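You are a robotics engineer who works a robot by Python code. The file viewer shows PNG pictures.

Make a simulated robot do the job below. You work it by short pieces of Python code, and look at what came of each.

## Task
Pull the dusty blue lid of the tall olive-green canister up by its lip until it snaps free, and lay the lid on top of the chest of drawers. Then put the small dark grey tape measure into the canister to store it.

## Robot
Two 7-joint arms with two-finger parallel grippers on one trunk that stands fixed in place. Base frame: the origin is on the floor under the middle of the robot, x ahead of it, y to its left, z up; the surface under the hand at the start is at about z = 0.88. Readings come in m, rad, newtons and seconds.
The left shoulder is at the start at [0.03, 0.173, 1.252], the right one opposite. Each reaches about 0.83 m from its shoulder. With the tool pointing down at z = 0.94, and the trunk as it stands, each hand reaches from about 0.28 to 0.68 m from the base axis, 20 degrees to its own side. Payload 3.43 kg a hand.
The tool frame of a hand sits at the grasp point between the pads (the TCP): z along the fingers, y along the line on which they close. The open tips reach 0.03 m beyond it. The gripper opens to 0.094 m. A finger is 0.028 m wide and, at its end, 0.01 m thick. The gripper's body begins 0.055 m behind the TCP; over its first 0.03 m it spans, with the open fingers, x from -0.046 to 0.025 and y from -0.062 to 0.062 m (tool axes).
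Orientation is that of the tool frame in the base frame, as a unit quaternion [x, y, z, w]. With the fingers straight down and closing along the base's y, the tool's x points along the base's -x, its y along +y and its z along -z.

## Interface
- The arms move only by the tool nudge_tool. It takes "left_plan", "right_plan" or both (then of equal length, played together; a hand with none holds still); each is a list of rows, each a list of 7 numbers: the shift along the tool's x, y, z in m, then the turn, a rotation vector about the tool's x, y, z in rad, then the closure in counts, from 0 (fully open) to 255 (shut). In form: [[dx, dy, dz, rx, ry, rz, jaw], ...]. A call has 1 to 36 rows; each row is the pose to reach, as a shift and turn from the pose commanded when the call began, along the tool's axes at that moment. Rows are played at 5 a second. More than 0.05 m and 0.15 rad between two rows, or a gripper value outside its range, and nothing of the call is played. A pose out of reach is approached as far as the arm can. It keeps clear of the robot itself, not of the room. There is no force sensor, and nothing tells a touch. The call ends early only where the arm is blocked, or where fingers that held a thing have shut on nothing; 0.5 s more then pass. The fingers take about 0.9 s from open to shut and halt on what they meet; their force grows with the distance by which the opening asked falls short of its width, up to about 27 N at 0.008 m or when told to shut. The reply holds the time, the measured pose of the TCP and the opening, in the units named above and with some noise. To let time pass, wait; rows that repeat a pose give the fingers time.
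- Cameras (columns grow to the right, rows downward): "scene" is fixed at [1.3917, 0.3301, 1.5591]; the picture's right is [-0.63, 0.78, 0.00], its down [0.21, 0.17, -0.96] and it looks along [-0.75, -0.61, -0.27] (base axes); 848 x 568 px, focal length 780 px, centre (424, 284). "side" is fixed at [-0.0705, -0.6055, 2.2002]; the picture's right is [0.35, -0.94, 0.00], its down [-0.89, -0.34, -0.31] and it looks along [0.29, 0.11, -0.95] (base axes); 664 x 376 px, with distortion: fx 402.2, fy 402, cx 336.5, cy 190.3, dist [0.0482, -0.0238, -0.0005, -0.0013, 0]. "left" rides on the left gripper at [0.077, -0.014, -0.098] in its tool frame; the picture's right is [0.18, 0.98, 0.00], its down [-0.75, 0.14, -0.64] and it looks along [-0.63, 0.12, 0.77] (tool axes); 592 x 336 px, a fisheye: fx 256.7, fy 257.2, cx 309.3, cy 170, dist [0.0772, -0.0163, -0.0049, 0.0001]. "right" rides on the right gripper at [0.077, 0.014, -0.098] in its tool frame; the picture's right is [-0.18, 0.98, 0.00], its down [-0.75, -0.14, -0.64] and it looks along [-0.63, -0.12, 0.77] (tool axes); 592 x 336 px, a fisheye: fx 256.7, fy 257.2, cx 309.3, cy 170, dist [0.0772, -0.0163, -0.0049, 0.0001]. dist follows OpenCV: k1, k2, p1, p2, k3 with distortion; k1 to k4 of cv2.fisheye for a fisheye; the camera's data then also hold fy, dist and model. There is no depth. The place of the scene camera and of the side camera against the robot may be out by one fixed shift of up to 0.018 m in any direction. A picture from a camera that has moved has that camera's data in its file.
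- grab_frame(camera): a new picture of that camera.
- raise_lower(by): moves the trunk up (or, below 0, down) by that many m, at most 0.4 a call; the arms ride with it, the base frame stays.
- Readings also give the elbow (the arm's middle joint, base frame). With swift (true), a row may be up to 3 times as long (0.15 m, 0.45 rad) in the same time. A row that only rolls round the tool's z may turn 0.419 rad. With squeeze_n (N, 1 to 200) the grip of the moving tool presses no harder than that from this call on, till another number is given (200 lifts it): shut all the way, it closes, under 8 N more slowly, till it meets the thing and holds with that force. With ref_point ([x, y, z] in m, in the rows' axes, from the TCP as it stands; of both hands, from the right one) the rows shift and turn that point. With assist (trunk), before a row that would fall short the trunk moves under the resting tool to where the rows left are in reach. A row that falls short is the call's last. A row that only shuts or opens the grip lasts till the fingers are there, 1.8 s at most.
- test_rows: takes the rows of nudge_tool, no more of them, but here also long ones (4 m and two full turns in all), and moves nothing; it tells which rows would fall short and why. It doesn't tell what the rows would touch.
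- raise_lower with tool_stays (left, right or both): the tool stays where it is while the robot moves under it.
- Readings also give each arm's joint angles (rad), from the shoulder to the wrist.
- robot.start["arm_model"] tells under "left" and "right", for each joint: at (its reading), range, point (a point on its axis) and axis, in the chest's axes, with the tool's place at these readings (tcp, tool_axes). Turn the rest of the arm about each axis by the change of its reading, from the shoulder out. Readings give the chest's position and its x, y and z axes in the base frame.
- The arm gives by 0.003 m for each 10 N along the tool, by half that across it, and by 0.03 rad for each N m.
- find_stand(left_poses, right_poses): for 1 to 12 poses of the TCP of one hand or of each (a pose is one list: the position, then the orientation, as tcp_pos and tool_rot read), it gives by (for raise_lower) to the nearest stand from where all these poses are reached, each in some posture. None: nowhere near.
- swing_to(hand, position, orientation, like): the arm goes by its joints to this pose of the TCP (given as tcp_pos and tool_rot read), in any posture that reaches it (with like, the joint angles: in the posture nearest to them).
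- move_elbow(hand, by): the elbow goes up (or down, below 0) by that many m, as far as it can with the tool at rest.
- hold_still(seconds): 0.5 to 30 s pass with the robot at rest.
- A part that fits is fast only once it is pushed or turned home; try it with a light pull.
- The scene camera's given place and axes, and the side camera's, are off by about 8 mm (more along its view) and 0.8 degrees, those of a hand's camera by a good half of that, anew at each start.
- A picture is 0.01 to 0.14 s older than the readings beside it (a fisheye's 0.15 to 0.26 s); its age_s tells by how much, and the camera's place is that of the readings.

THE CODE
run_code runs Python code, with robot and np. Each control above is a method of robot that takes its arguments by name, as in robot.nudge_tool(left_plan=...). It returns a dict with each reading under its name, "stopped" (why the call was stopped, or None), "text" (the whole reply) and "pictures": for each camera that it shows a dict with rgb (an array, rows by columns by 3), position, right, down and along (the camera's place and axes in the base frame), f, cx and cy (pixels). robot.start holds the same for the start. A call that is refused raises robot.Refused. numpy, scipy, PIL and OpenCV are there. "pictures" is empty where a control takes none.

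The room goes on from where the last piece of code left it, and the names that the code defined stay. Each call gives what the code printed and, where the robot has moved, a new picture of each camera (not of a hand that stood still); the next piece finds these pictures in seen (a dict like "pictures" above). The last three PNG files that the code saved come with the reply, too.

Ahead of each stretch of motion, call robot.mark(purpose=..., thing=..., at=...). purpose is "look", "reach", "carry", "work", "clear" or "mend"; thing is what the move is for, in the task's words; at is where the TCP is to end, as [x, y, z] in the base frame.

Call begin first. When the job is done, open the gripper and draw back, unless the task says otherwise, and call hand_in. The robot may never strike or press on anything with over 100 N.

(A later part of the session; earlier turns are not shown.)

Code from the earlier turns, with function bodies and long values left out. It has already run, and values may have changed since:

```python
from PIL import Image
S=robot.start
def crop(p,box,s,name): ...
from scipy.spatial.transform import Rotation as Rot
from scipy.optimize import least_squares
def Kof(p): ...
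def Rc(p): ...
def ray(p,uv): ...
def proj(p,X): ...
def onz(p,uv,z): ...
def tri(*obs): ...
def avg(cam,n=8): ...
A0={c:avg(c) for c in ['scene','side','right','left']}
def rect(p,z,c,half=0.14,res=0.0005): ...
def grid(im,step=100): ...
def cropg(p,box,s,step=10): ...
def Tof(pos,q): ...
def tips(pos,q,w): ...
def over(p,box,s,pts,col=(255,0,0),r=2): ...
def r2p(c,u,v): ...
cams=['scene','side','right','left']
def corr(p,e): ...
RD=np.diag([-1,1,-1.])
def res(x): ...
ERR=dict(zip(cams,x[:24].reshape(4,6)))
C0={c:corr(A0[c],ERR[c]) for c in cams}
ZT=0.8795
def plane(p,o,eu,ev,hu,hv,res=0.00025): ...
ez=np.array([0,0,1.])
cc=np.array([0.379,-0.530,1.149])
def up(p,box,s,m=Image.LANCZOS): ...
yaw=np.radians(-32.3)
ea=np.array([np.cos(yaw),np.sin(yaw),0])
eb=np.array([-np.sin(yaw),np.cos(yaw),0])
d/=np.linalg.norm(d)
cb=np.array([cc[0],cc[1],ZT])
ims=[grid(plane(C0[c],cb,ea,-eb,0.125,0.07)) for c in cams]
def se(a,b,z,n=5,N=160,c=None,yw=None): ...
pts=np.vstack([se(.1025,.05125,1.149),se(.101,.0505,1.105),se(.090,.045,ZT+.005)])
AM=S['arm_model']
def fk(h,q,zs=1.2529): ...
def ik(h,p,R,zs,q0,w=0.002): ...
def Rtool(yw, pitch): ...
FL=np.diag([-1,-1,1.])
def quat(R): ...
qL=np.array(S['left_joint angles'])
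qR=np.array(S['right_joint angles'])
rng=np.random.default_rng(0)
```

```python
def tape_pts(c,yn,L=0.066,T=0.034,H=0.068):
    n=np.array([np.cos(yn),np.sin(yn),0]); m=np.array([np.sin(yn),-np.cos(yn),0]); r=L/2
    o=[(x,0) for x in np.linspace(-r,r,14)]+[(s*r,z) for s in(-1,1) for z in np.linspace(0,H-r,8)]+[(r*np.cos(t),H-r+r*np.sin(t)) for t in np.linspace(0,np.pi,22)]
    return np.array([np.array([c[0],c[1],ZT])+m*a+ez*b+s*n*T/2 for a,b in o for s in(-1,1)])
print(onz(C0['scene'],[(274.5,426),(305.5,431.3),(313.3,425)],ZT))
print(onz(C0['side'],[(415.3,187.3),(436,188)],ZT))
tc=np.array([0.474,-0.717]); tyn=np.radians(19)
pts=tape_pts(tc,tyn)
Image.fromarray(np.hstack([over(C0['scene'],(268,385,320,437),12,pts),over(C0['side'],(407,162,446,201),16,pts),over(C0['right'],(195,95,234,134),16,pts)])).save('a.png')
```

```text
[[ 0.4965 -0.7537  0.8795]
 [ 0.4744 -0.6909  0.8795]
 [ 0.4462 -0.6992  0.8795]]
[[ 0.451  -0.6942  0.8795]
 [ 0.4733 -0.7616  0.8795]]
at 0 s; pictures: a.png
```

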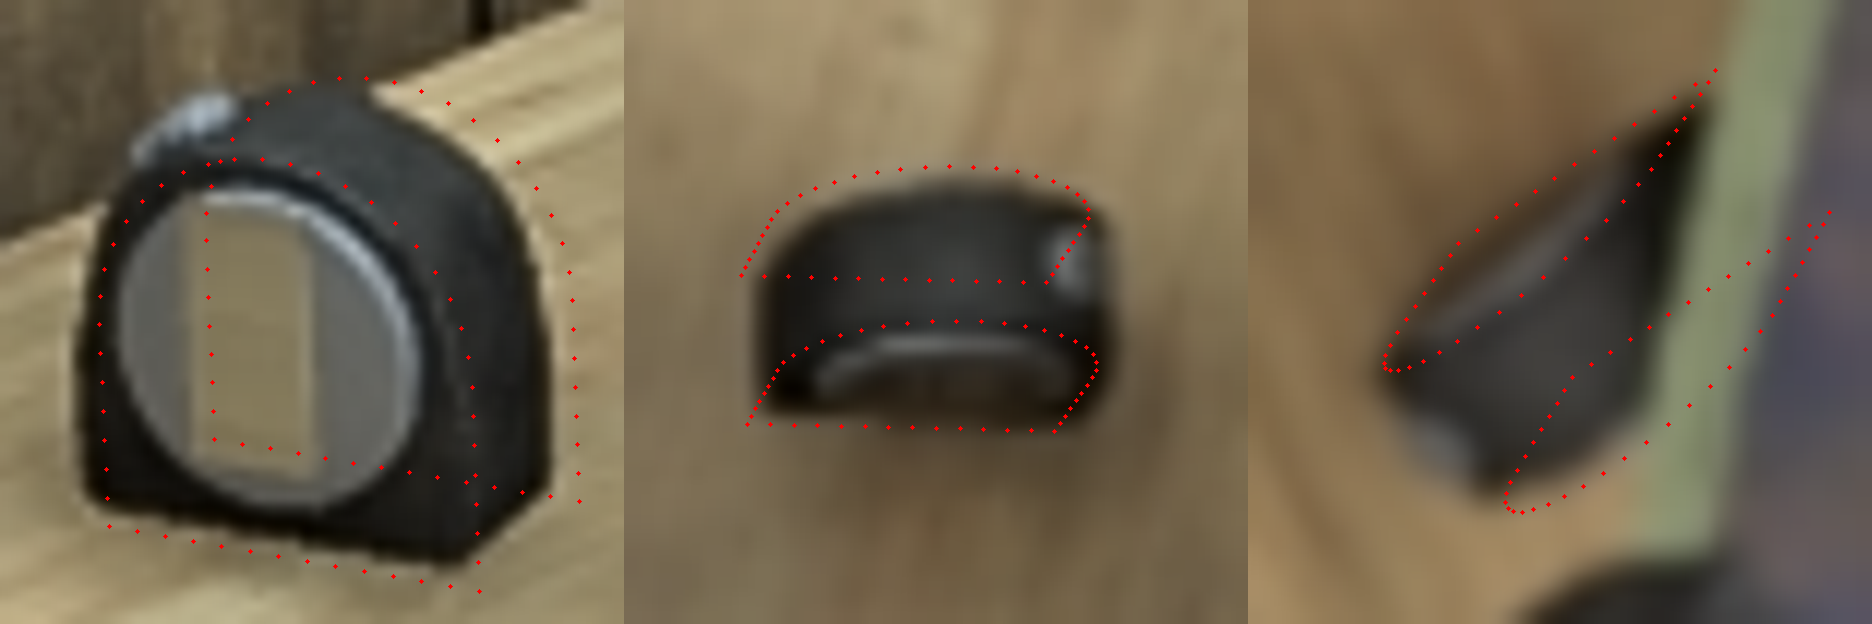

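```python
tc=np.array([0.473,-0.722]); tn=np.array([np.cos(tyn),np.sin(tyn),0])
def sd_can(X,top=1.145,c=None,yw=None):
    c=cc if c is None else c; yw=yaw if yw is None else yw
    d=X-np.array([c[0],c[1],0]); u=d[:,0]*np.cos(yw)+d[:,1]*np.sin(yw); v=-d[:,0]*np.sin(yw)+d[:,1]*np.cos(yw)
    r=0.025; q=np.c_[np.abs(u)-(.1025-r),np.abs(v)-(.051-r)]
    h=np.linalg.norm(np.maximum(q,0),axis=1)+np.minimum(q.max(1),0)-r
    q=np.c_[h,X[:,2]-top]; return np.linalg.norm(np.maximum(q,0),axis=1)+np.minimum(q.max(1),0)
HS=np.array([[x,y,z,0.015] for x in(-0.012,0.012) for y in(-0.048,0,0.048) for z in(-0.068,-0.10)]+[[-0.03,0,-0.075,.02],[-0.03,0,-0.10,.02],[0.085,0.014,-0.108,.022],[0.055,0.01,-0.13,.012],[0,0,-0.14,.04],[0,0,-0.17,.04]])
def spheres(h,q,zs):
    p,R,J=fk(h,q,zs); hs=HS.copy()
    if h=='left': hs[:,1]*=-1
    L=[np.r_[J[1],.058],np.r_[J[2],.05],np.r_[J[3],.058],np.r_[J[4],.045],np.r_[J[5],.054]]
    for t in(.25,.5,.75): L.append(np.r_[J[4]+(J[5]-J[4])*t,.04])
    ax=(J[2]-J[1])/np.linalg.norm(J[2]-J[1])
    for t in(.15,.2,.25): L.append(np.r_[J[1]+ax*t,.047])
    return np.vstack([np.array(L),np.c_[p+hs[:,:3]@R.T,hs[:,3]]]),p,R,J
from scipy.optimize import minimize
rgR=np.array(AM['right']['range'])
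def opt_tape(q0,zs0,clr,c=None,yw=None):
    def ev(x):
        s,p,R,J=spheres('right',x[:7],x[7]); return s,p,R,J
    def cost(x):
        s,p,R,J=ev(x); return 1-abs(R[:,1]@tn)
    def ineq(x):
        s,p,R,J=ev(x); g=p+R[:,2]*0.018-np.r_[tc,ZT+.034]
        return np.r_[sd_can(s[:,:3],1.142,c,yw)-s[:,3]-clr,s[:,2]-s[:,3]-ZT-.02,0.012-np.linalg.norm(g)]*10
    def eq(x):
        s,p,R,J=ev(x); return 10*np.array([(p+R[:,2]*0.018-np.r_[tc,ZT+.034])@tn])
    b=[(a+.08,c_-.08) for a,c_ in rgR]+[(0.9,1.29)]; b[3]=(0.6,2.5)
    r=minimize(cost,np.r_[q0,zs0],bounds=b,constraints=[{'type':'ineq','fun':ineq},{'type':'eq','fun':eq}],method='SLSQP',options={'maxiter':60})
    s,p,R,J=ev(r.x)
    return r.success,round(np.degrees(np.arccos(1-r.fun)),1),r.x.round(2),R[:,2].round(2),R[:,1].round(2),J[3].round(3),J[5].round(3)
for a in (0.1,0.3,0.4,0.5,0.6,0.8):
    q=qR.copy();q[3]=a;J=fk('right',q)[2];print(a,np.linalg.norm(J[5]-J[1]).round(4),end='; ')
print()
for zs in (1.28,1.15,1.0):
  for fl in (0,1):
    q0,e=ik('right',np.r_[tc,0.94],Rtool(np.radians(-45),np.radians(50))@(FL if fl else np.eye(3)),zs,qR)
    print(fl,opt_tape(q0,zs,0.015))
```

```text
0.1 0.6228; 0.3 0.6237; 0.4 0.6218; 0.5 0.6184; 0.6 0.6134; 0.8 0.5988; 
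0 (True, np.float64(27.6), array([ 1.15,  1.06,  0.73,  0.6 , -0.65,  0.84,  0.02,  1.1 ]), array([ 0.48, -0.22, -0.85]), array([0.71, 0.67, 0.23]), array([ 0.171, -0.463,  1.141]), array([ 0.37 , -0.684,  1.103]))
1 (True, np.float64(24.5), array([ 0.98,  1.15, -0.07,  0.62, -2.78, -0.68, -0.12,  1.22]), array([ 0.5 , -0.18, -0.85]), array([-0.81, -0.44, -0.39]), array([ 0.201, -0.449,  1.221]), array([ 0.36 , -0.679,  1.114]))
0 (True, np.float64(27.6), array([ 1.16,  1.07,  0.78,  0.6 , -0.7 ,  0.85,  0.03,  1.1 ]), array([ 0.48, -0.22, -0.85]), array([0.71, 0.67, 0.23]), array([ 0.169, -0.464,  1.139]), array([ 0.37 , -0.684,  1.103]))
1 (True, np.float64(18.1), array([ 1.2 ,  1.16,  1.18,  0.6 , -1.19,  1.06, -2.64,  1.12]), array([ 0.39, -0.17, -0.91]), array([-0.87, -0.4 , -0.3 ]), array([ 0.169, -0.466,  1.136]), array([ 0.383, -0.675,  1.12 ]))
0 (True, np.float64(27.6), array([ 1.17,  1.07,  0.81,  0.6 , -0.74,  0.86,  0.04,  1.1 ]), array([ 0.48, -0.22, -0.85]), array([0.71, 0.67, 0.23]), array([ 0.168, -0.465,  1.137]), array([ 0.37 , -0.684,  1.103]))
1 (True, np.float64(18.1), array([ 1.2 ,  1.16,  1.18,  0.6 , -1.21,  1.03, -2.64,  1.12]), array([ 0.4, -0.2, -0.9]), array([-0.86, -0.41, -0.29]), array([ 0.169, -0.466,  1.141]), array([ 0.383, -0.675,  1.125]))
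at 0 s; pictures: none, as the robot has not moved
```

```python
rgL=np.array(AM['left']['range'])
def can(u,v,z): return np.array([cc[0],cc[1],0])+ea*u+eb*v+ez*z
def clear(a,b): return (np.linalg.norm(a[:,None,:3]-b[None,:,:3],axis=2)-a[:,None,3]-b[None,:,3]).min()
def family(h,p,R,zs,n=25,q0=None):
    rg=np.array(AM[h]['range']); out=[]
    for k in range(n):
        q,e=ik(h,p,R,zs,rng.uniform(rg[:,0],rg[:,1]) if q0 is None else q0+rng.normal(0,.6,7),w=0.001)
        if e<1e-3: out.append(q)
    return out
zs=1.12
for fl in (0,1):
    R=Rtool(yaw,np.radians(70))@(FL if fl else np.eye(3))
    for d in ((0,) if not fl else (-2.4,3.2)):
        q0=qR.copy();q0[6]+=d
        q,e=ik('right',can(-0.10,0,1.15),R,zs,q0); print('right',fl,q.round(2),round(e,4),fk('right',q,zs)[2][3])
        if not fl: qRg=q
sR=spheres('right',qRg,zs)[0]
for zs in (1.16,1.12,1.05):
  sR=spheres('right',ik('right',can(-0.10,0,1.15),Rtool(yaw,np.radians(70)),zs,qR)[0],zs)[0]
  for pit in (0,15):
    for u in (-0.14,-0.08):
        F=family('left',can(u,0,1.0),Rtool(yaw,np.radians(pit))@FL,zs,16,np.array([-1.0,1.6,0.7,1.0,-2.3,1.1,-1.]))
        F=[(clear(spheres('left',q,zs)[0],sR),q) for q in F if q[4]<0]; F.sort(key=lambda a:-a[0])
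        for c_,q in F[:1]: print(zs,pit,u,round(c_,3),q.round(2),fk('left',q,zs)[2][3])
```

```text
right 0 [ 0.78 -0.2   0.06  1.97 -0.24  0.81 -0.09] 0.0 [ 0.0099 -0.2625  1.4313]
right 1 [-0.02 -0.26 -0.58  1.97 -0.52  0.88 -2.98] 0.0001 [-0.0221 -0.3025  1.413 ]
right 1 [ 1.02 -0.21  0.26  1.97 -0.16  0.8   2.98] 0.0001 [ 0.0199 -0.252   1.4345]
1.16 0 -0.14 0.049 [-0.97  1.8   0.71  1.24 -2.84  1.54 -0.97] [ 0.1861 -0.1109  1.1579]
1.16 0 -0.08 0.043 [-0.99  1.86  0.69  0.95 -2.84  1.32 -1.01] [ 0.1762 -0.1154  1.1398]
1.16 15 -0.14 0.066 [-0.81  1.87  1.04  1.3  -2.84  1.5  -1.28] [ 0.2176 -0.0903  1.138 ]
1.16 15 -0.08 0.068 [-0.86  1.89  1.03  1.01 -2.82  1.28 -1.34] [ 0.2039 -0.0991  1.1335]
1.12 0 -0.14 0.049 [-0.93  1.73  0.78  1.31 -2.84  1.56 -1.05] [ 0.197  -0.104   1.1391]
1.12 0 -0.08 0.055 [-0.96  1.78  0.75  1.03 -2.84  1.34 -1.08] [ 0.1885 -0.1095  1.1239]
1.12 15 -0.14 0.059 [-0.79  1.83  1.13  1.34 -2.84  1.54 -1.37] [ 0.2244 -0.0861  1.1102]
1.12 15 -0.08 0.068 [-0.87  1.78  1.    1.06 -2.72  1.29 -1.35] [ 0.2076 -0.0979  1.1263]
1.05 0 -0.14 0.046 [-0.88  1.64  0.92  1.37 -2.84  1.58 -1.2 ] [ 0.2113 -0.0912  1.0984]
1.05 0 -0.08 0.072 [-0.91  1.68  0.88  1.11 -2.84  1.36 -1.23] [ 0.2033 -0.0983  1.0865]
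1.05 15 -0.14 0.053 [-0.78  1.79  1.29  1.36 -2.84  1.59 -1.54] [ 0.2292 -0.0824  1.0589]
1.05 15 -0.08 0.068 [-0.88  1.66  1.03  1.09 -2.61  1.31 -1.44] [ 0.2095 -0.0925  1.0977]
at 0 s; pictures: none, as the robot has not moved
```

```python
from scipy.spatial.transform import Slerp
CMD={'left':(np.array(S['left_tcp_pos']),RD.copy()),'right':(np.array(S['right_tcp_pos']),RD.copy())}
JAW={'left':0,'right':0}
def path(h,wps,start=None):
    # wps: (pos,R,jaw,nrows)
    p0,R0=CMD[h] if start is None else start; j0=JAW[h]; out=[]
    for p,R,j,n in wps:
        sl=Slerp([0,1],Rot.from_matrix([R0,R]))
        for k in range(1,n+1):
            t=k/n; out.append((p0+(np.array(p)-p0)*t,sl(t).as_matrix(),j0+(j-j0)*t))
        p0,R0,j0=np.array(p),R,j
    return out
def smooth(h,P_,it=2,start=None):
    pts=np.array([(CMD[h] if start is None else start)[0]]+[a[0] for a in P_])
    for i in range(it): pts[1:-1]=(pts[:-2]+2*pts[1:-1]+pts[2:])/4
    return [(pts[i+1],a[1],a[2]) for i,a in enumerate(P_)]
def rows(h,P_,start=None):
    p0,R0=CMD[h] if start is None else start
    return [[float(v) for v in np.r_[R0.T@(p-p0),Rot.from_matrix(R0.T@R).as_rotvec(),round(j)]] for p,R,j in P_]
DZ=-0.13
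stL=(CMD['left'][0]+ez*DZ,RD); stR=(CMD['right'][0]+ez*DZ,RD)
RL=Rtool(yaw,np.radians(15)); RRg=Rtool(yaw,np.radians(68))
PL=smooth('left',path('left',[([0.31,-0.30,1.14],Rtool(np.radians(-32),np.radians(40)),0,8),(can(-0.155,0,1.09),RL,0,5)],stL),2,stL)
PR=path('right',[(can(-0.125,0,1.225),RRg,0,13)],stR)
r=robot.test_rows(left_plan=rows('left',PL,stL),right_plan=rows('right',PR,stR)); print(r)
PL2=PL+path('left',[(can(-0.135,0,1.0),RL,0,3),(can(-0.08,0,0.99),RL,0,3)],PL[-1][:2])
PR2=PR+path('right',[(can(-0.10,0,1.15),RRg,0,6)],PR[-1][:2])
r=robot.test_rows(left_plan=rows('left',PL2,stL),right_plan=rows('right',PR2,stR)); print(r)
```

```text
{'stopped': None, 'text': 'every row is in reach', 'every row is in reach': '', 'pictures': {}}
{'stopped': None, 'text': 'every row is in reach', 'every row is in reach': '', 'pictures': {}}
at 0 s; pictures: scene, side
```

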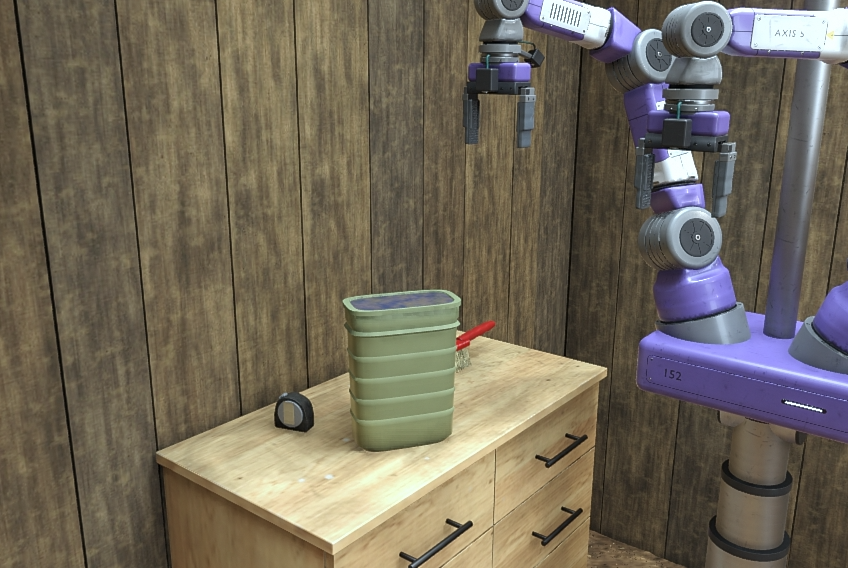

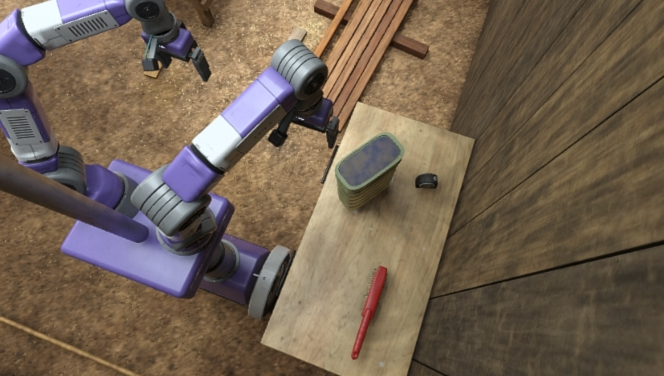

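```python
def fing(p,R,w=0.094):
    L=[[sx*0.014,sy*(w/2+t),z] for sy in(-1,1) for z,tt in((0.03,.01),(0.002,.018),(-0.05,.018)) for t in (0,tt) for sx in (-1,1)]
    return p+np.array(L)@R.T
def sim(PL,PR,ql,qr,zs,top=1.149):
    for i in range(len(PL or PR)):
        o=[]
        if PL: ql,e=ik('left',PL[i][0],PL[i][1],zs,ql); o+=['L',round(e,3),round(sd_can(fing(*PL[i][:2]),top).min(),3)]
        if PR: qr,e=ik('right',PR[i][0],PR[i][1],zs,qr); o+=['R',round(e,3),round(sd_can(fing(*PR[i][:2]),top).min(),3)]
        a=spheres('left',ql,zs)[0];b=spheres('right',qr,zs)[0]
        print(i,*o,'arms',round(clear(a,b),3),'can',round((sd_can(a[:,:3],top)-a[:,3]).min(),3),round((sd_can(b[:,:3],top)-b[:,3]).min(),3),(ql if PL else qr).round(2))
PL=smooth('left',path('left',[([0.275,-0.31,1.135],Rtool(np.radians(-45),np.radians(35)),0,9),(can(-0.15,0,1.08),RL,0,5)],stL),2,stL)
PR=path('right',[(can(-0.125,0,1.225),RRg,0,14)],stR)
print(robot.test_rows(left_plan=rows('left',PL,stL),right_plan=rows('right',PR,stR))['text'])
sim(PL,PR,qL,qR,1.123)
```

```text
every row is in reach
0 L 0.0 0.308 R 0.0 0.137 arms 0.213 can 0.339 0.22 [-0.83  0.42  0.04  1.47 -0.29  1.43  0.83]
1 L 0.0 0.276 R 0.0 0.131 arms 0.187 can 0.311 0.214 [-0.87  0.4   0.06  1.56 -0.34  1.27  0.85]
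2 L 0.0 0.244 R 0.0 0.125 arms 0.16 can 0.284 0.208 [-0.92  0.4   0.08  1.65 -0.41  1.12  0.89]
3 L 0.0 0.212 R 0.0 0.118 arms 0.135 can 0.258 0.201 [-0.97  0.41  0.09  1.73 -0.5   0.96  0.94]
4 L 0.0 0.183 R 0.0 0.112 arms 0.115 can 0.234 0.195 [-1.03  0.43  0.07  1.8  -0.61  0.81  1.02]
5 L 0.0 0.154 R 0.0 0.105 arms 0.098 can 0.212 0.188 [-1.11  0.47  0.03  1.86 -0.76  0.67  1.13]
6 L 0.0 0.129 R 0.0 0.098 arms 0.079 can 0.192 0.181 [-1.22  0.52 -0.04  1.91 -0.95  0.53  1.29]
7 L 0.0 0.108 R 0.0 0.091 arms 0.068 can 0.175 0.174 [-1.35  0.59 -0.16  1.94 -1.22  0.4   1.54]
8 L 0.0 0.09 R 0.0 0.084 arms 0.05 can 0.161 0.167 [-1.37  0.66 -0.15  1.95 -1.67  0.38  1.94]
9 L 0.0 0.071 R 0.0 0.078 arms 0.033 can 0.142 0.16 [-1.41  0.76 -0.14  1.89 -1.8   0.48  2.13]
10 L 0.0 0.054 R 0.0 0.071 arms 0.025 can 0.126 0.153 [-1.45  0.87 -0.13  1.8  -1.84  0.58  2.24]
11 L 0.0 0.041 R 0.0 0.064 arms 0.007 can 0.11 0.147 [-1.49  0.99 -0.14  1.69 -1.83  0.67  2.29]
12 L 0.0 0.028 R 0.0 0.058 arms -0.011 can 0.1 0.139 [-1.53  1.11 -0.14  1.56 -1.8   0.75  2.31]
13 L 0.0 0.02 R 0.0 0.052 arms -0.03 can 0.092 0.132 [-1.55  1.24 -0.14  1.4  -1.76  0.83  2.3 ]
at 0 s; pictures: scene, side
```

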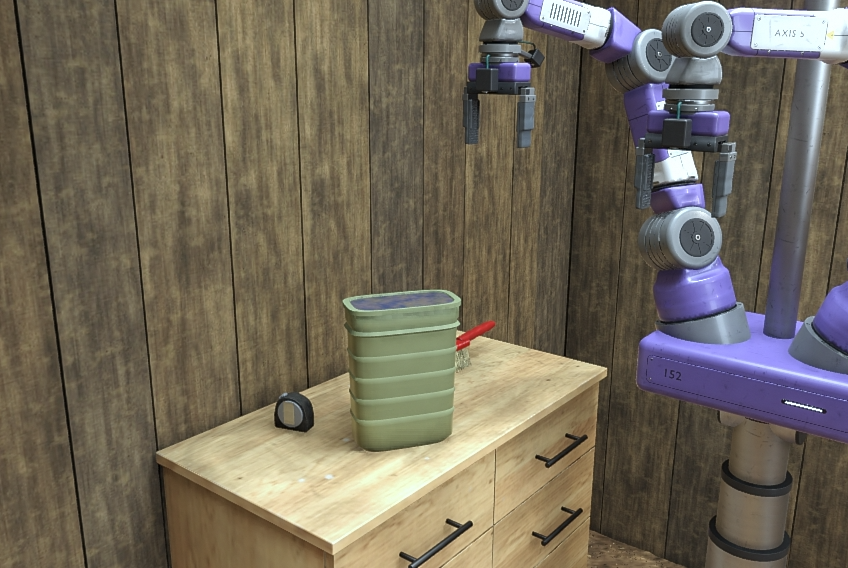

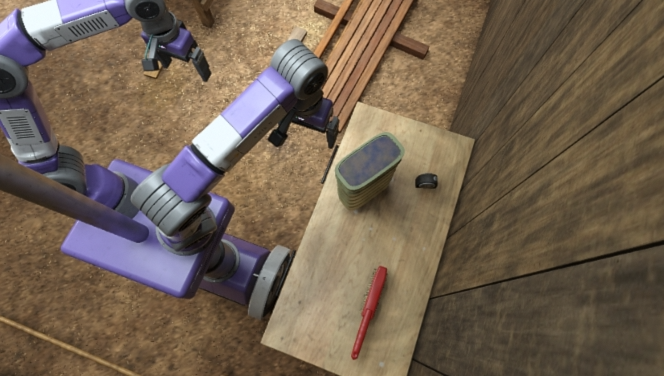

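```python
LAST=None
def show(r):
    global LAST; LAST=r
    print(r['text'])
def go(PL=None,PR=None,**k):
    a={}
    if PL: a['left_plan']=rows('left',PL)
    if PR: a['right_plan']=rows('right',PR)
    r=robot.nudge_tool(**a,**k)
    for h,P_ in(('left',PL),('right',PR)):
        if P_: CMD[h]=(P_[-1][0].copy(),P_[-1][1].copy()); JAW[h]=P_[-1][2]
    show(r)
    for h in CMD: print(h,'err',np.array(r[h+'_tcp_pos'])-CMD[h][0],Rot.from_matrix(Rot.from_quat(r[h+'_tool_rot']).as_matrix()@CMD[h][1].T).as_rotvec())
    return r
robot.mark(purpose='reach',thing='tall olive-green canister and its lid',at=[float(v) for v in can(-0.125,0,1.225)])
r=robot.raise_lower(by=DZ); show(r)
CMD['left']=stL; CMD['right']=stR
PL=smooth('left',path('left',[([0.275,-0.31,1.12],Rtool(np.radians(-45),np.radians(35)),0,9),(can(-0.15,0,1.065),RL,0,5)]),2)
PR=path('right',[(can(-0.125,0,1.225),RRg,0,14)])
t=robot.test_rows(left_plan=rows('left',PL),right_plan=rows('right',PR))['text']; print(t)
if t.startswith('every'): go(PL,PR)
```

```text
t: 2.1
left_tcp_pos: [0.3597, -0.0552, 1.2608]
left_tool_rot: [0.0, 1.0, 0.0, 0.0]
left_gripper_width: 0.094
left_joint angles: [-0.78, 0.445, 0.017, 1.349, -0.25, 1.602, 0.82]
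left_elbow: [0.1504, 0.1539, 1.4217]
right_tcp_pos: [0.2755, -0.4092, 1.3229]
right_tool_rot: [-0.001, 1.0, 0.0, 0.0]
right_gripper_width: 0.0939
right_joint angles: [0.607, -0.134, 0.23, 1.34, -0.302, 1.789, -0.466]
right_elbow: [0.026, -0.2722, 1.4324]
trunk travel left (down, up): [-0.238, 0.172]
chest position: [0.0006, 0.0001, 1.1211]
chest axes: [[1.0, 0.0, 0.0001], [0.0, 1.0, -0.0001], [-0.0001, 0.0001, 1.0]]
every row is in reach
t: 6.1
left_tcp_pos: [0.2505, -0.449, 1.0647]
left_tool_rot: [0.222, 0.761, -0.168, 0.585]
left_gripper_width: 0.094
left_joint angles: [-1.365, 1.26, 0.147, 1.407, -1.953, 1.028, 2.264]
left_elbow: [0.0913, -0.0981, 1.2913]
right_tcp_pos: [0.2711, -0.4633, 1.2248]
right_tool_rot: [0.272, 0.943, -0.054, 0.182]
right_gripper_width: 0.0939
right_joint angles: [0.735, -0.34, 0.061, 1.876, -0.216, 1.005, -0.108]
right_elbow: [-0.0245, -0.2317, 1.4362]
left joints allow a turn about the tool's z of: [0.0, -1.396]
right joints allow a turn about the tool's z of: [0.349, -3.665]
trunk travel left (down, up): [-0.238, 0.172]
chest position: [0.0007, 0.0002, 1.1213]
chest axes: [[1.0, 0.0, 0.0], [0.0, 1.0, -0.0002], [0.0, 0.0002, 1.0]]
left err [-0.0017  0.0008 -0.0003] [ 0.0031 -0.0027 -0.0008]
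right err [-0.0022 -0.0001 -0.0002] [-0.0014  0.0031  0.0016]
at 6 s; pictures: scene, right, left, side
```

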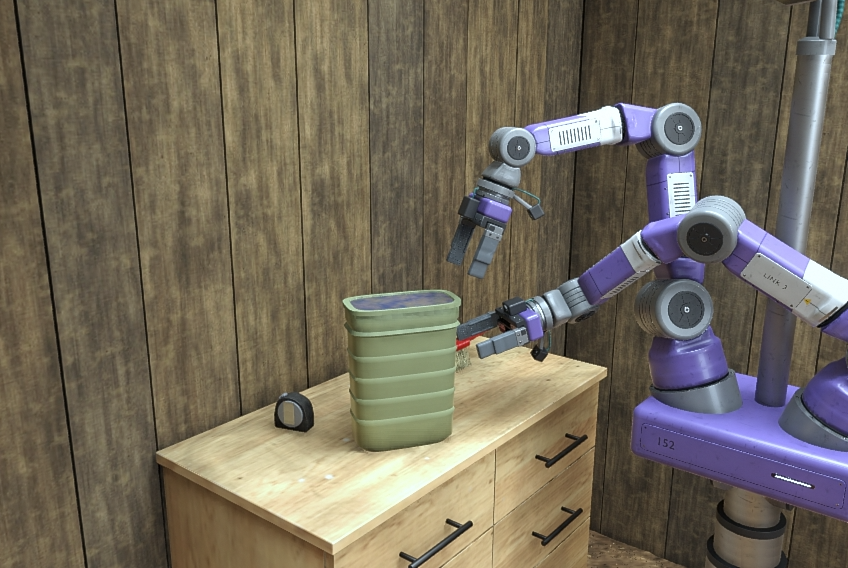

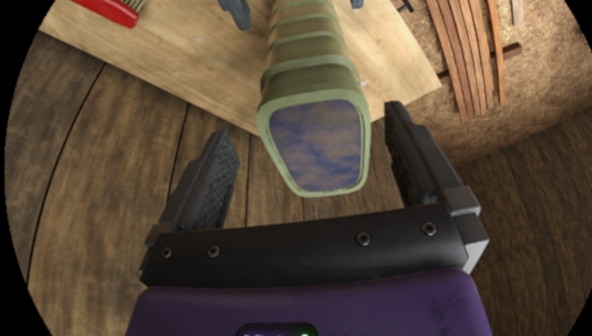

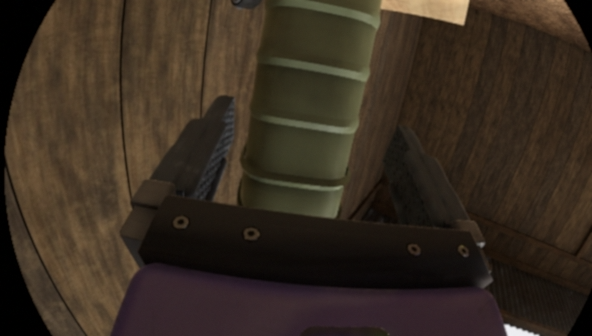

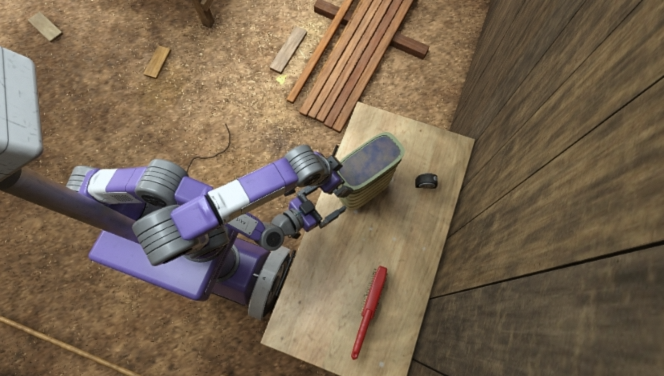

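```python
A1={c:avg(c,12) for c in cams}; C1={c:corr(A1[c],ERR[c]) for c in cams}
Image.fromarray(up(A1['right'],(235,0,395,205),6)[::-1,::-1]).save('a.png')
Image.fromarray(up(A1['left'],(220,0,400,230),5)[::-1,::-1]).save('b.png')
a=grid(plane(C1['right'],cc,ea,-eb,0.125,0.07))
b=grid(plane(C1['left'],can(-0.06,0,1.03),ez,-eb,0.125,0.07))
Image.fromarray(np.vstack([a,b])).save('c.png')
```

```text
at 6 s; pictures: a.png, b.png, c.png
```

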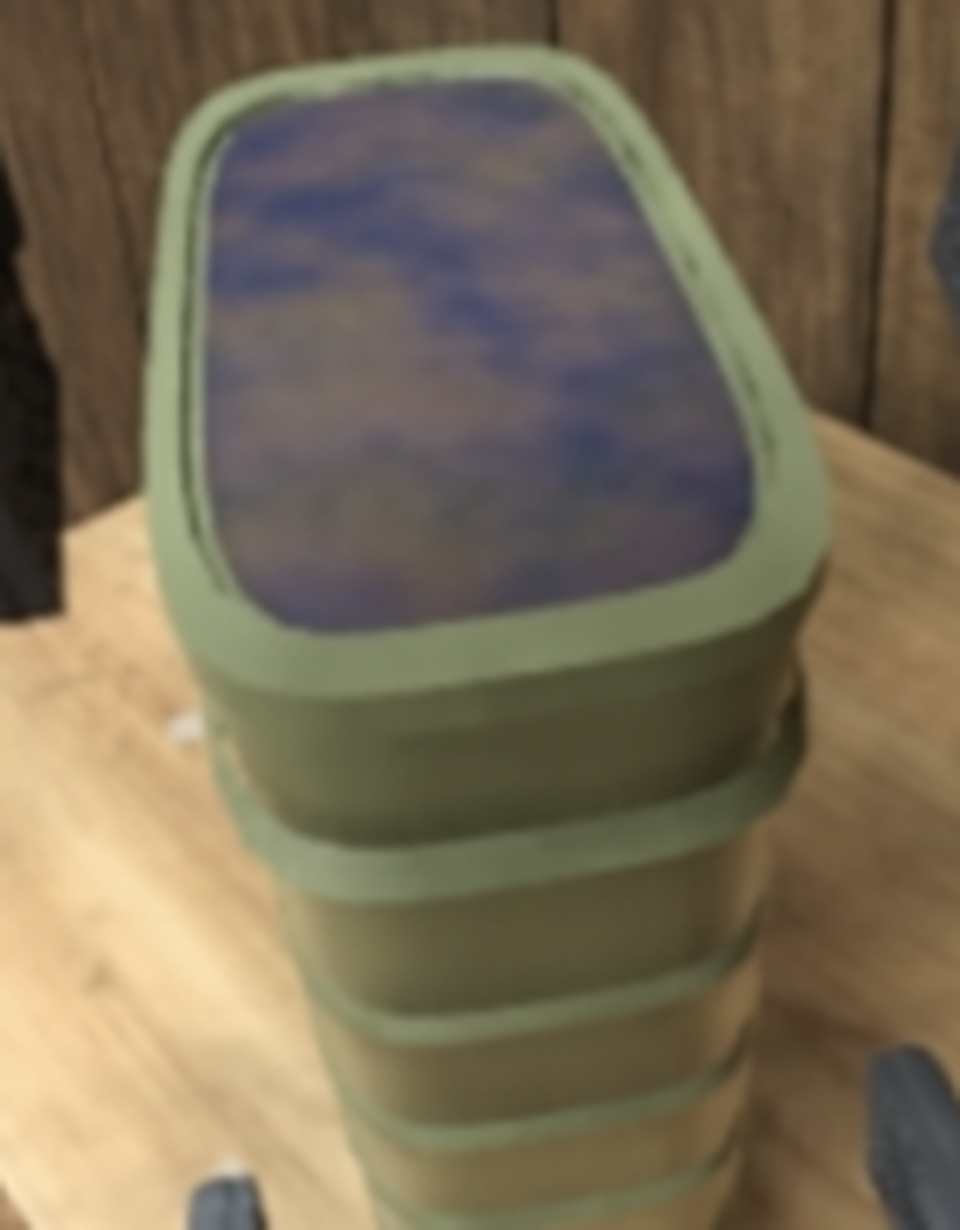

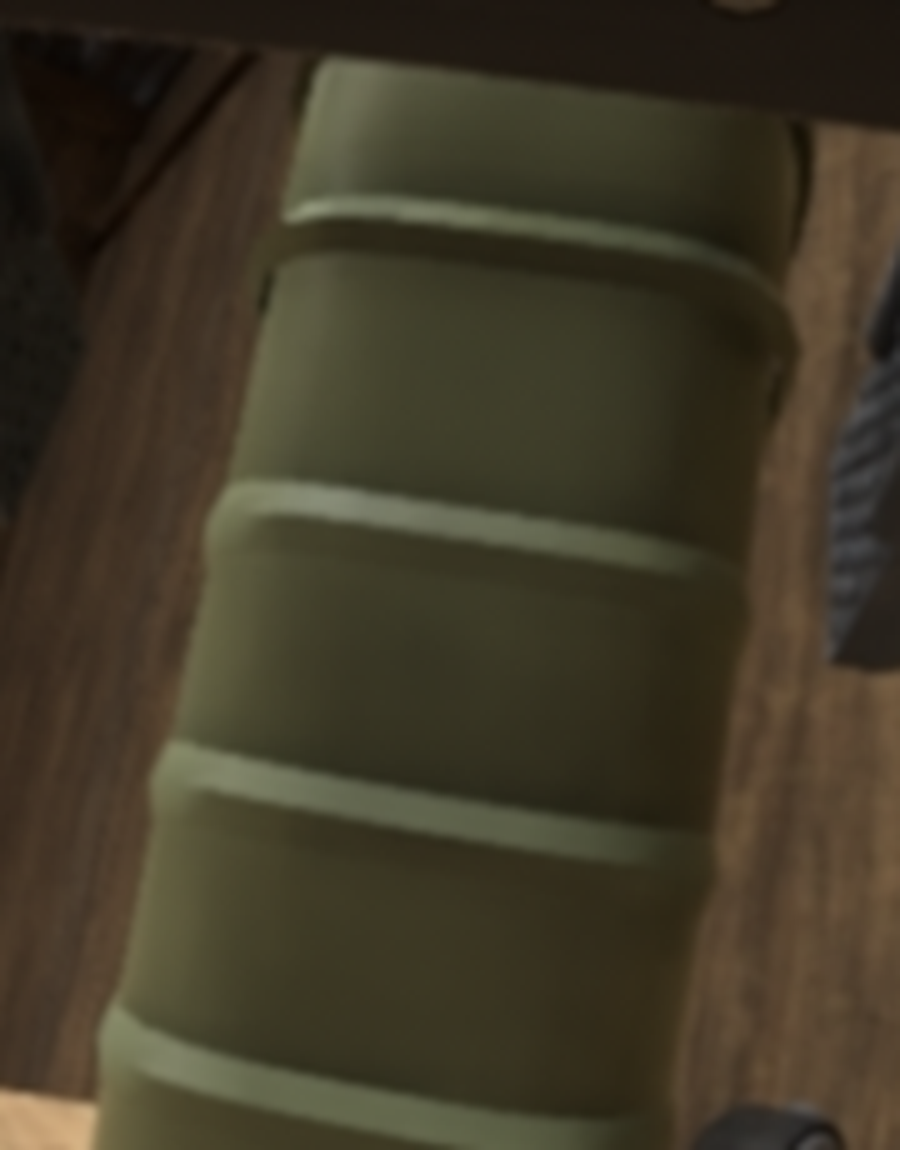

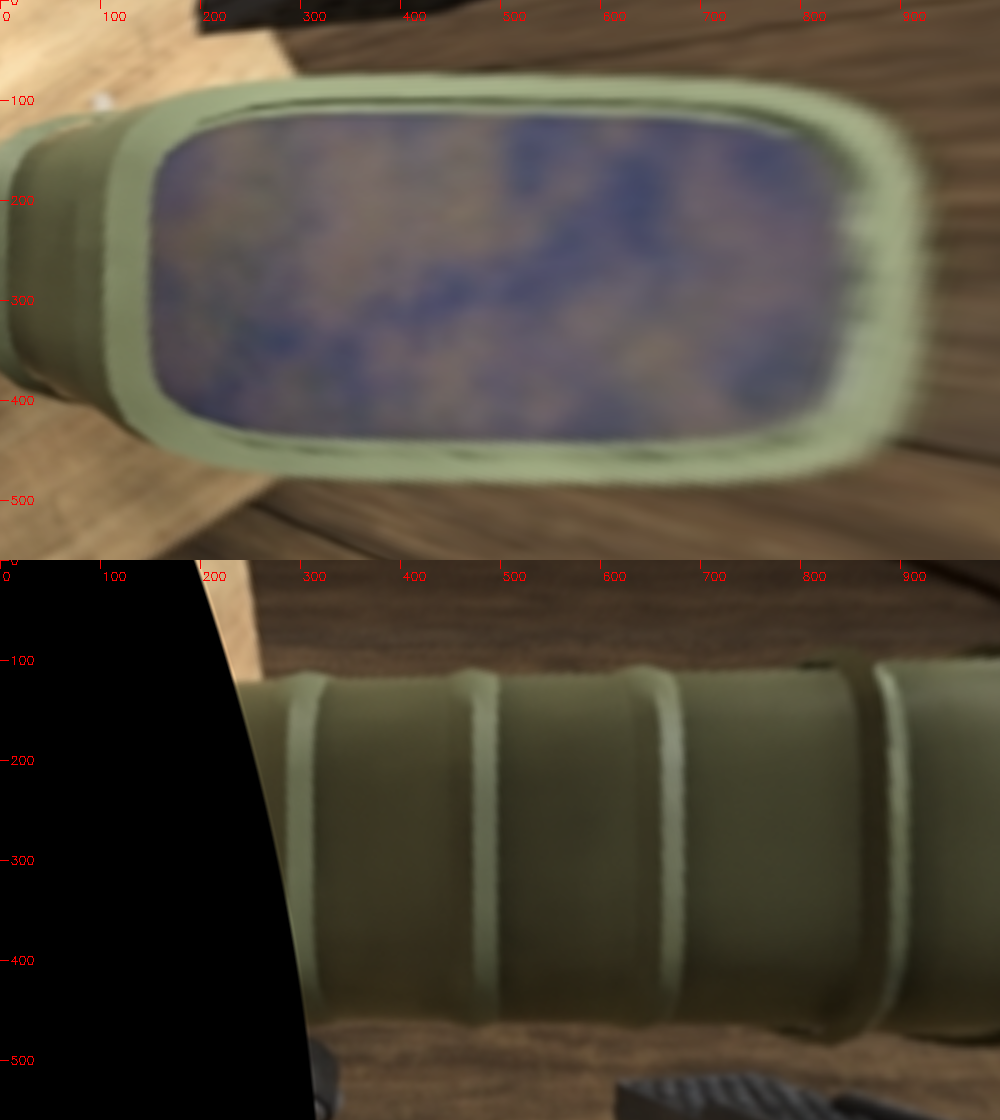

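```python
RV=Rtool(yaw,np.pi/2)
PL=smooth('left',path('left',[(can(-0.13,-0.0015,1.02),RL,0,3),(can(-0.078,-0.0015,1.0085),RL,0,5)]),1)
PR=path('right',[(can(-0.113,0,1.19),RV,0,5),(can(-0.108,0,1.172),RV,0,3)])
t=robot.test_rows(left_plan=rows('left',PL),right_plan=rows('right',PR))['text']; print(t)
robot.mark(purpose='reach',thing='canister body (left hand) and lip of the lid (right hand)',at=[float(v) for v in PR[-1][0]])
if t.startswith('every'): go(PL,PR)
```

```text
every row is in reach
t: 8.2
left_tcp_pos: [0.3122, -0.491, 1.0083]
left_tool_rot: [0.222, 0.763, -0.168, 0.584]
left_gripper_width: 0.094
left_joint angles: [-1.243, 1.527, 0.199, 1.045, -2.054, 0.953, 2.147]
left_elbow: [0.1275, -0.1236, 1.2088]
right_tcp_pos: [0.2872, -0.4739, 1.1731]
right_tool_rot: [0.278, 0.961, 0.0, -0.001]
right_gripper_width: 0.0939
right_joint angles: [0.75, -0.038, 0.101, 1.662, -0.284, 1.314, -0.04]
right_elbow: [0.0499, -0.2983, 1.4204]
left joints allow a turn about the tool's z of: [0.0, -1.222]
right joints allow a turn about the tool's z of: [2.967, -1.222]
trunk travel left (down, up): [-0.238, 0.172]
chest position: [0.0007, 0.0001, 1.121]
chest axes: [[1.0, 0.0, 0.0], [0.0, 1.0, -0.0001], [0.0, 0.0001, 1.0]]
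left err [-0.0001 -0.0014 -0.0002] [ 0.0042  0.0012 -0.0003]
right err [-0.0005 -0.0016  0.0011] [0.0006 0.0019 0.0006]
at 8 s; pictures: scene, right, left, side
```

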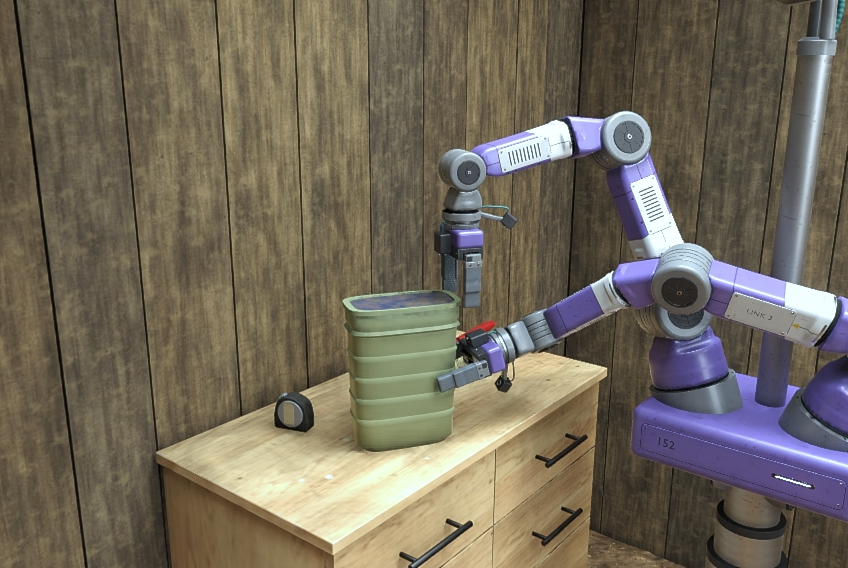

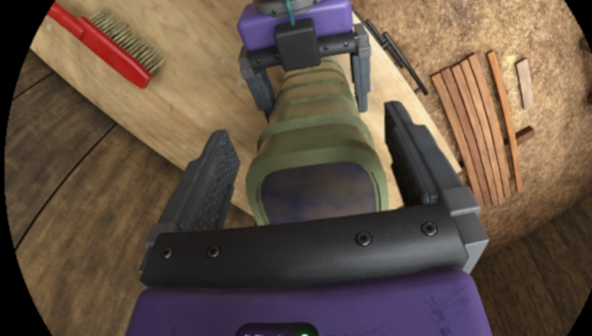

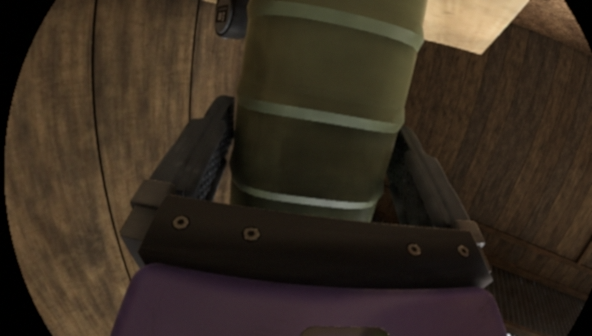

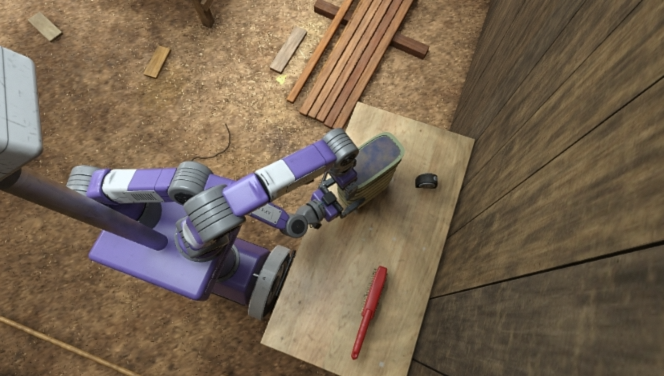

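```python
robot.mark(purpose='reach',thing='hold the tall olive-green canister',at=[float(v) for v in CMD['left'][0]])
go(PL=[(CMD['left'][0],CMD['left'][1],255)])
A2={c:avg(c,12) for c in cams}; C2={c:corr(A2[c],ERR[c]) for c in cams}
Image.fromarray(up(A2['right'],(200,70,440,235),5)[::-1,::-1]).save('a.png')
def uvz(p): d=np.array(p)-[cc[0],cc[1],0]; return np.array([d@ea,d@eb,d[2]])
print(uvz(LAST['right_tcp_pos']),uvz(LAST['left_tcp_pos']),uvz(A2['right']['position']))
a=grid(plane(C2['right'],can(-0.07,0,1.149),-eb,-ea,0.07,0.06,0.000125))
Image.fromarray(a).save('b.png')
Image.fromarray(up(A2['scene'],(400,250,520,400),8)).save('c.png')
```

```text
t: 9.3
left_tcp_pos: [0.3133, -0.4903, 1.0075]
left_tool_rot: [0.222, 0.762, -0.168, 0.584]
left_gripper_width: 0.0866
left_joint angles: [-1.243, 1.527, 0.199, 1.047, -2.054, 0.953, 2.149]
left_elbow: [0.1266, -0.1234, 1.2081]
right_tcp_pos: [0.2871, -0.4738, 1.1733]
right_tool_rot: [0.278, 0.961, 0.0, -0.001]
right_gripper_width: 0.0939
right_joint angles: [0.75, -0.038, 0.101, 1.662, -0.284, 1.314, -0.04]
right_elbow: [0.0479, -0.2962, 1.4243]
left joints allow a turn about the tool's z of: [0.0, -1.222]
trunk travel left (down, up): [-0.238, 0.172]
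chest position: [0.0007, -0.0, 1.121]
chest axes: [[1.0, 0.0, 0.0], [0.0, 1.0, 0.0], [0.0, 0.0, 1.0]]
left err [ 0.001  -0.0007 -0.001 ] [ 0.0039  0.     -0.0007]
right err [-0.0006 -0.0015  0.0013] [0.0006 0.0019 0.0006]
[-0.1077 -0.0016  1.1733] [-0.0767 -0.0016  1.0075] [-0.1851  0.0132  1.2709]
at 9 s; pictures: scene, left, side, a.png, b.png, c.png
```

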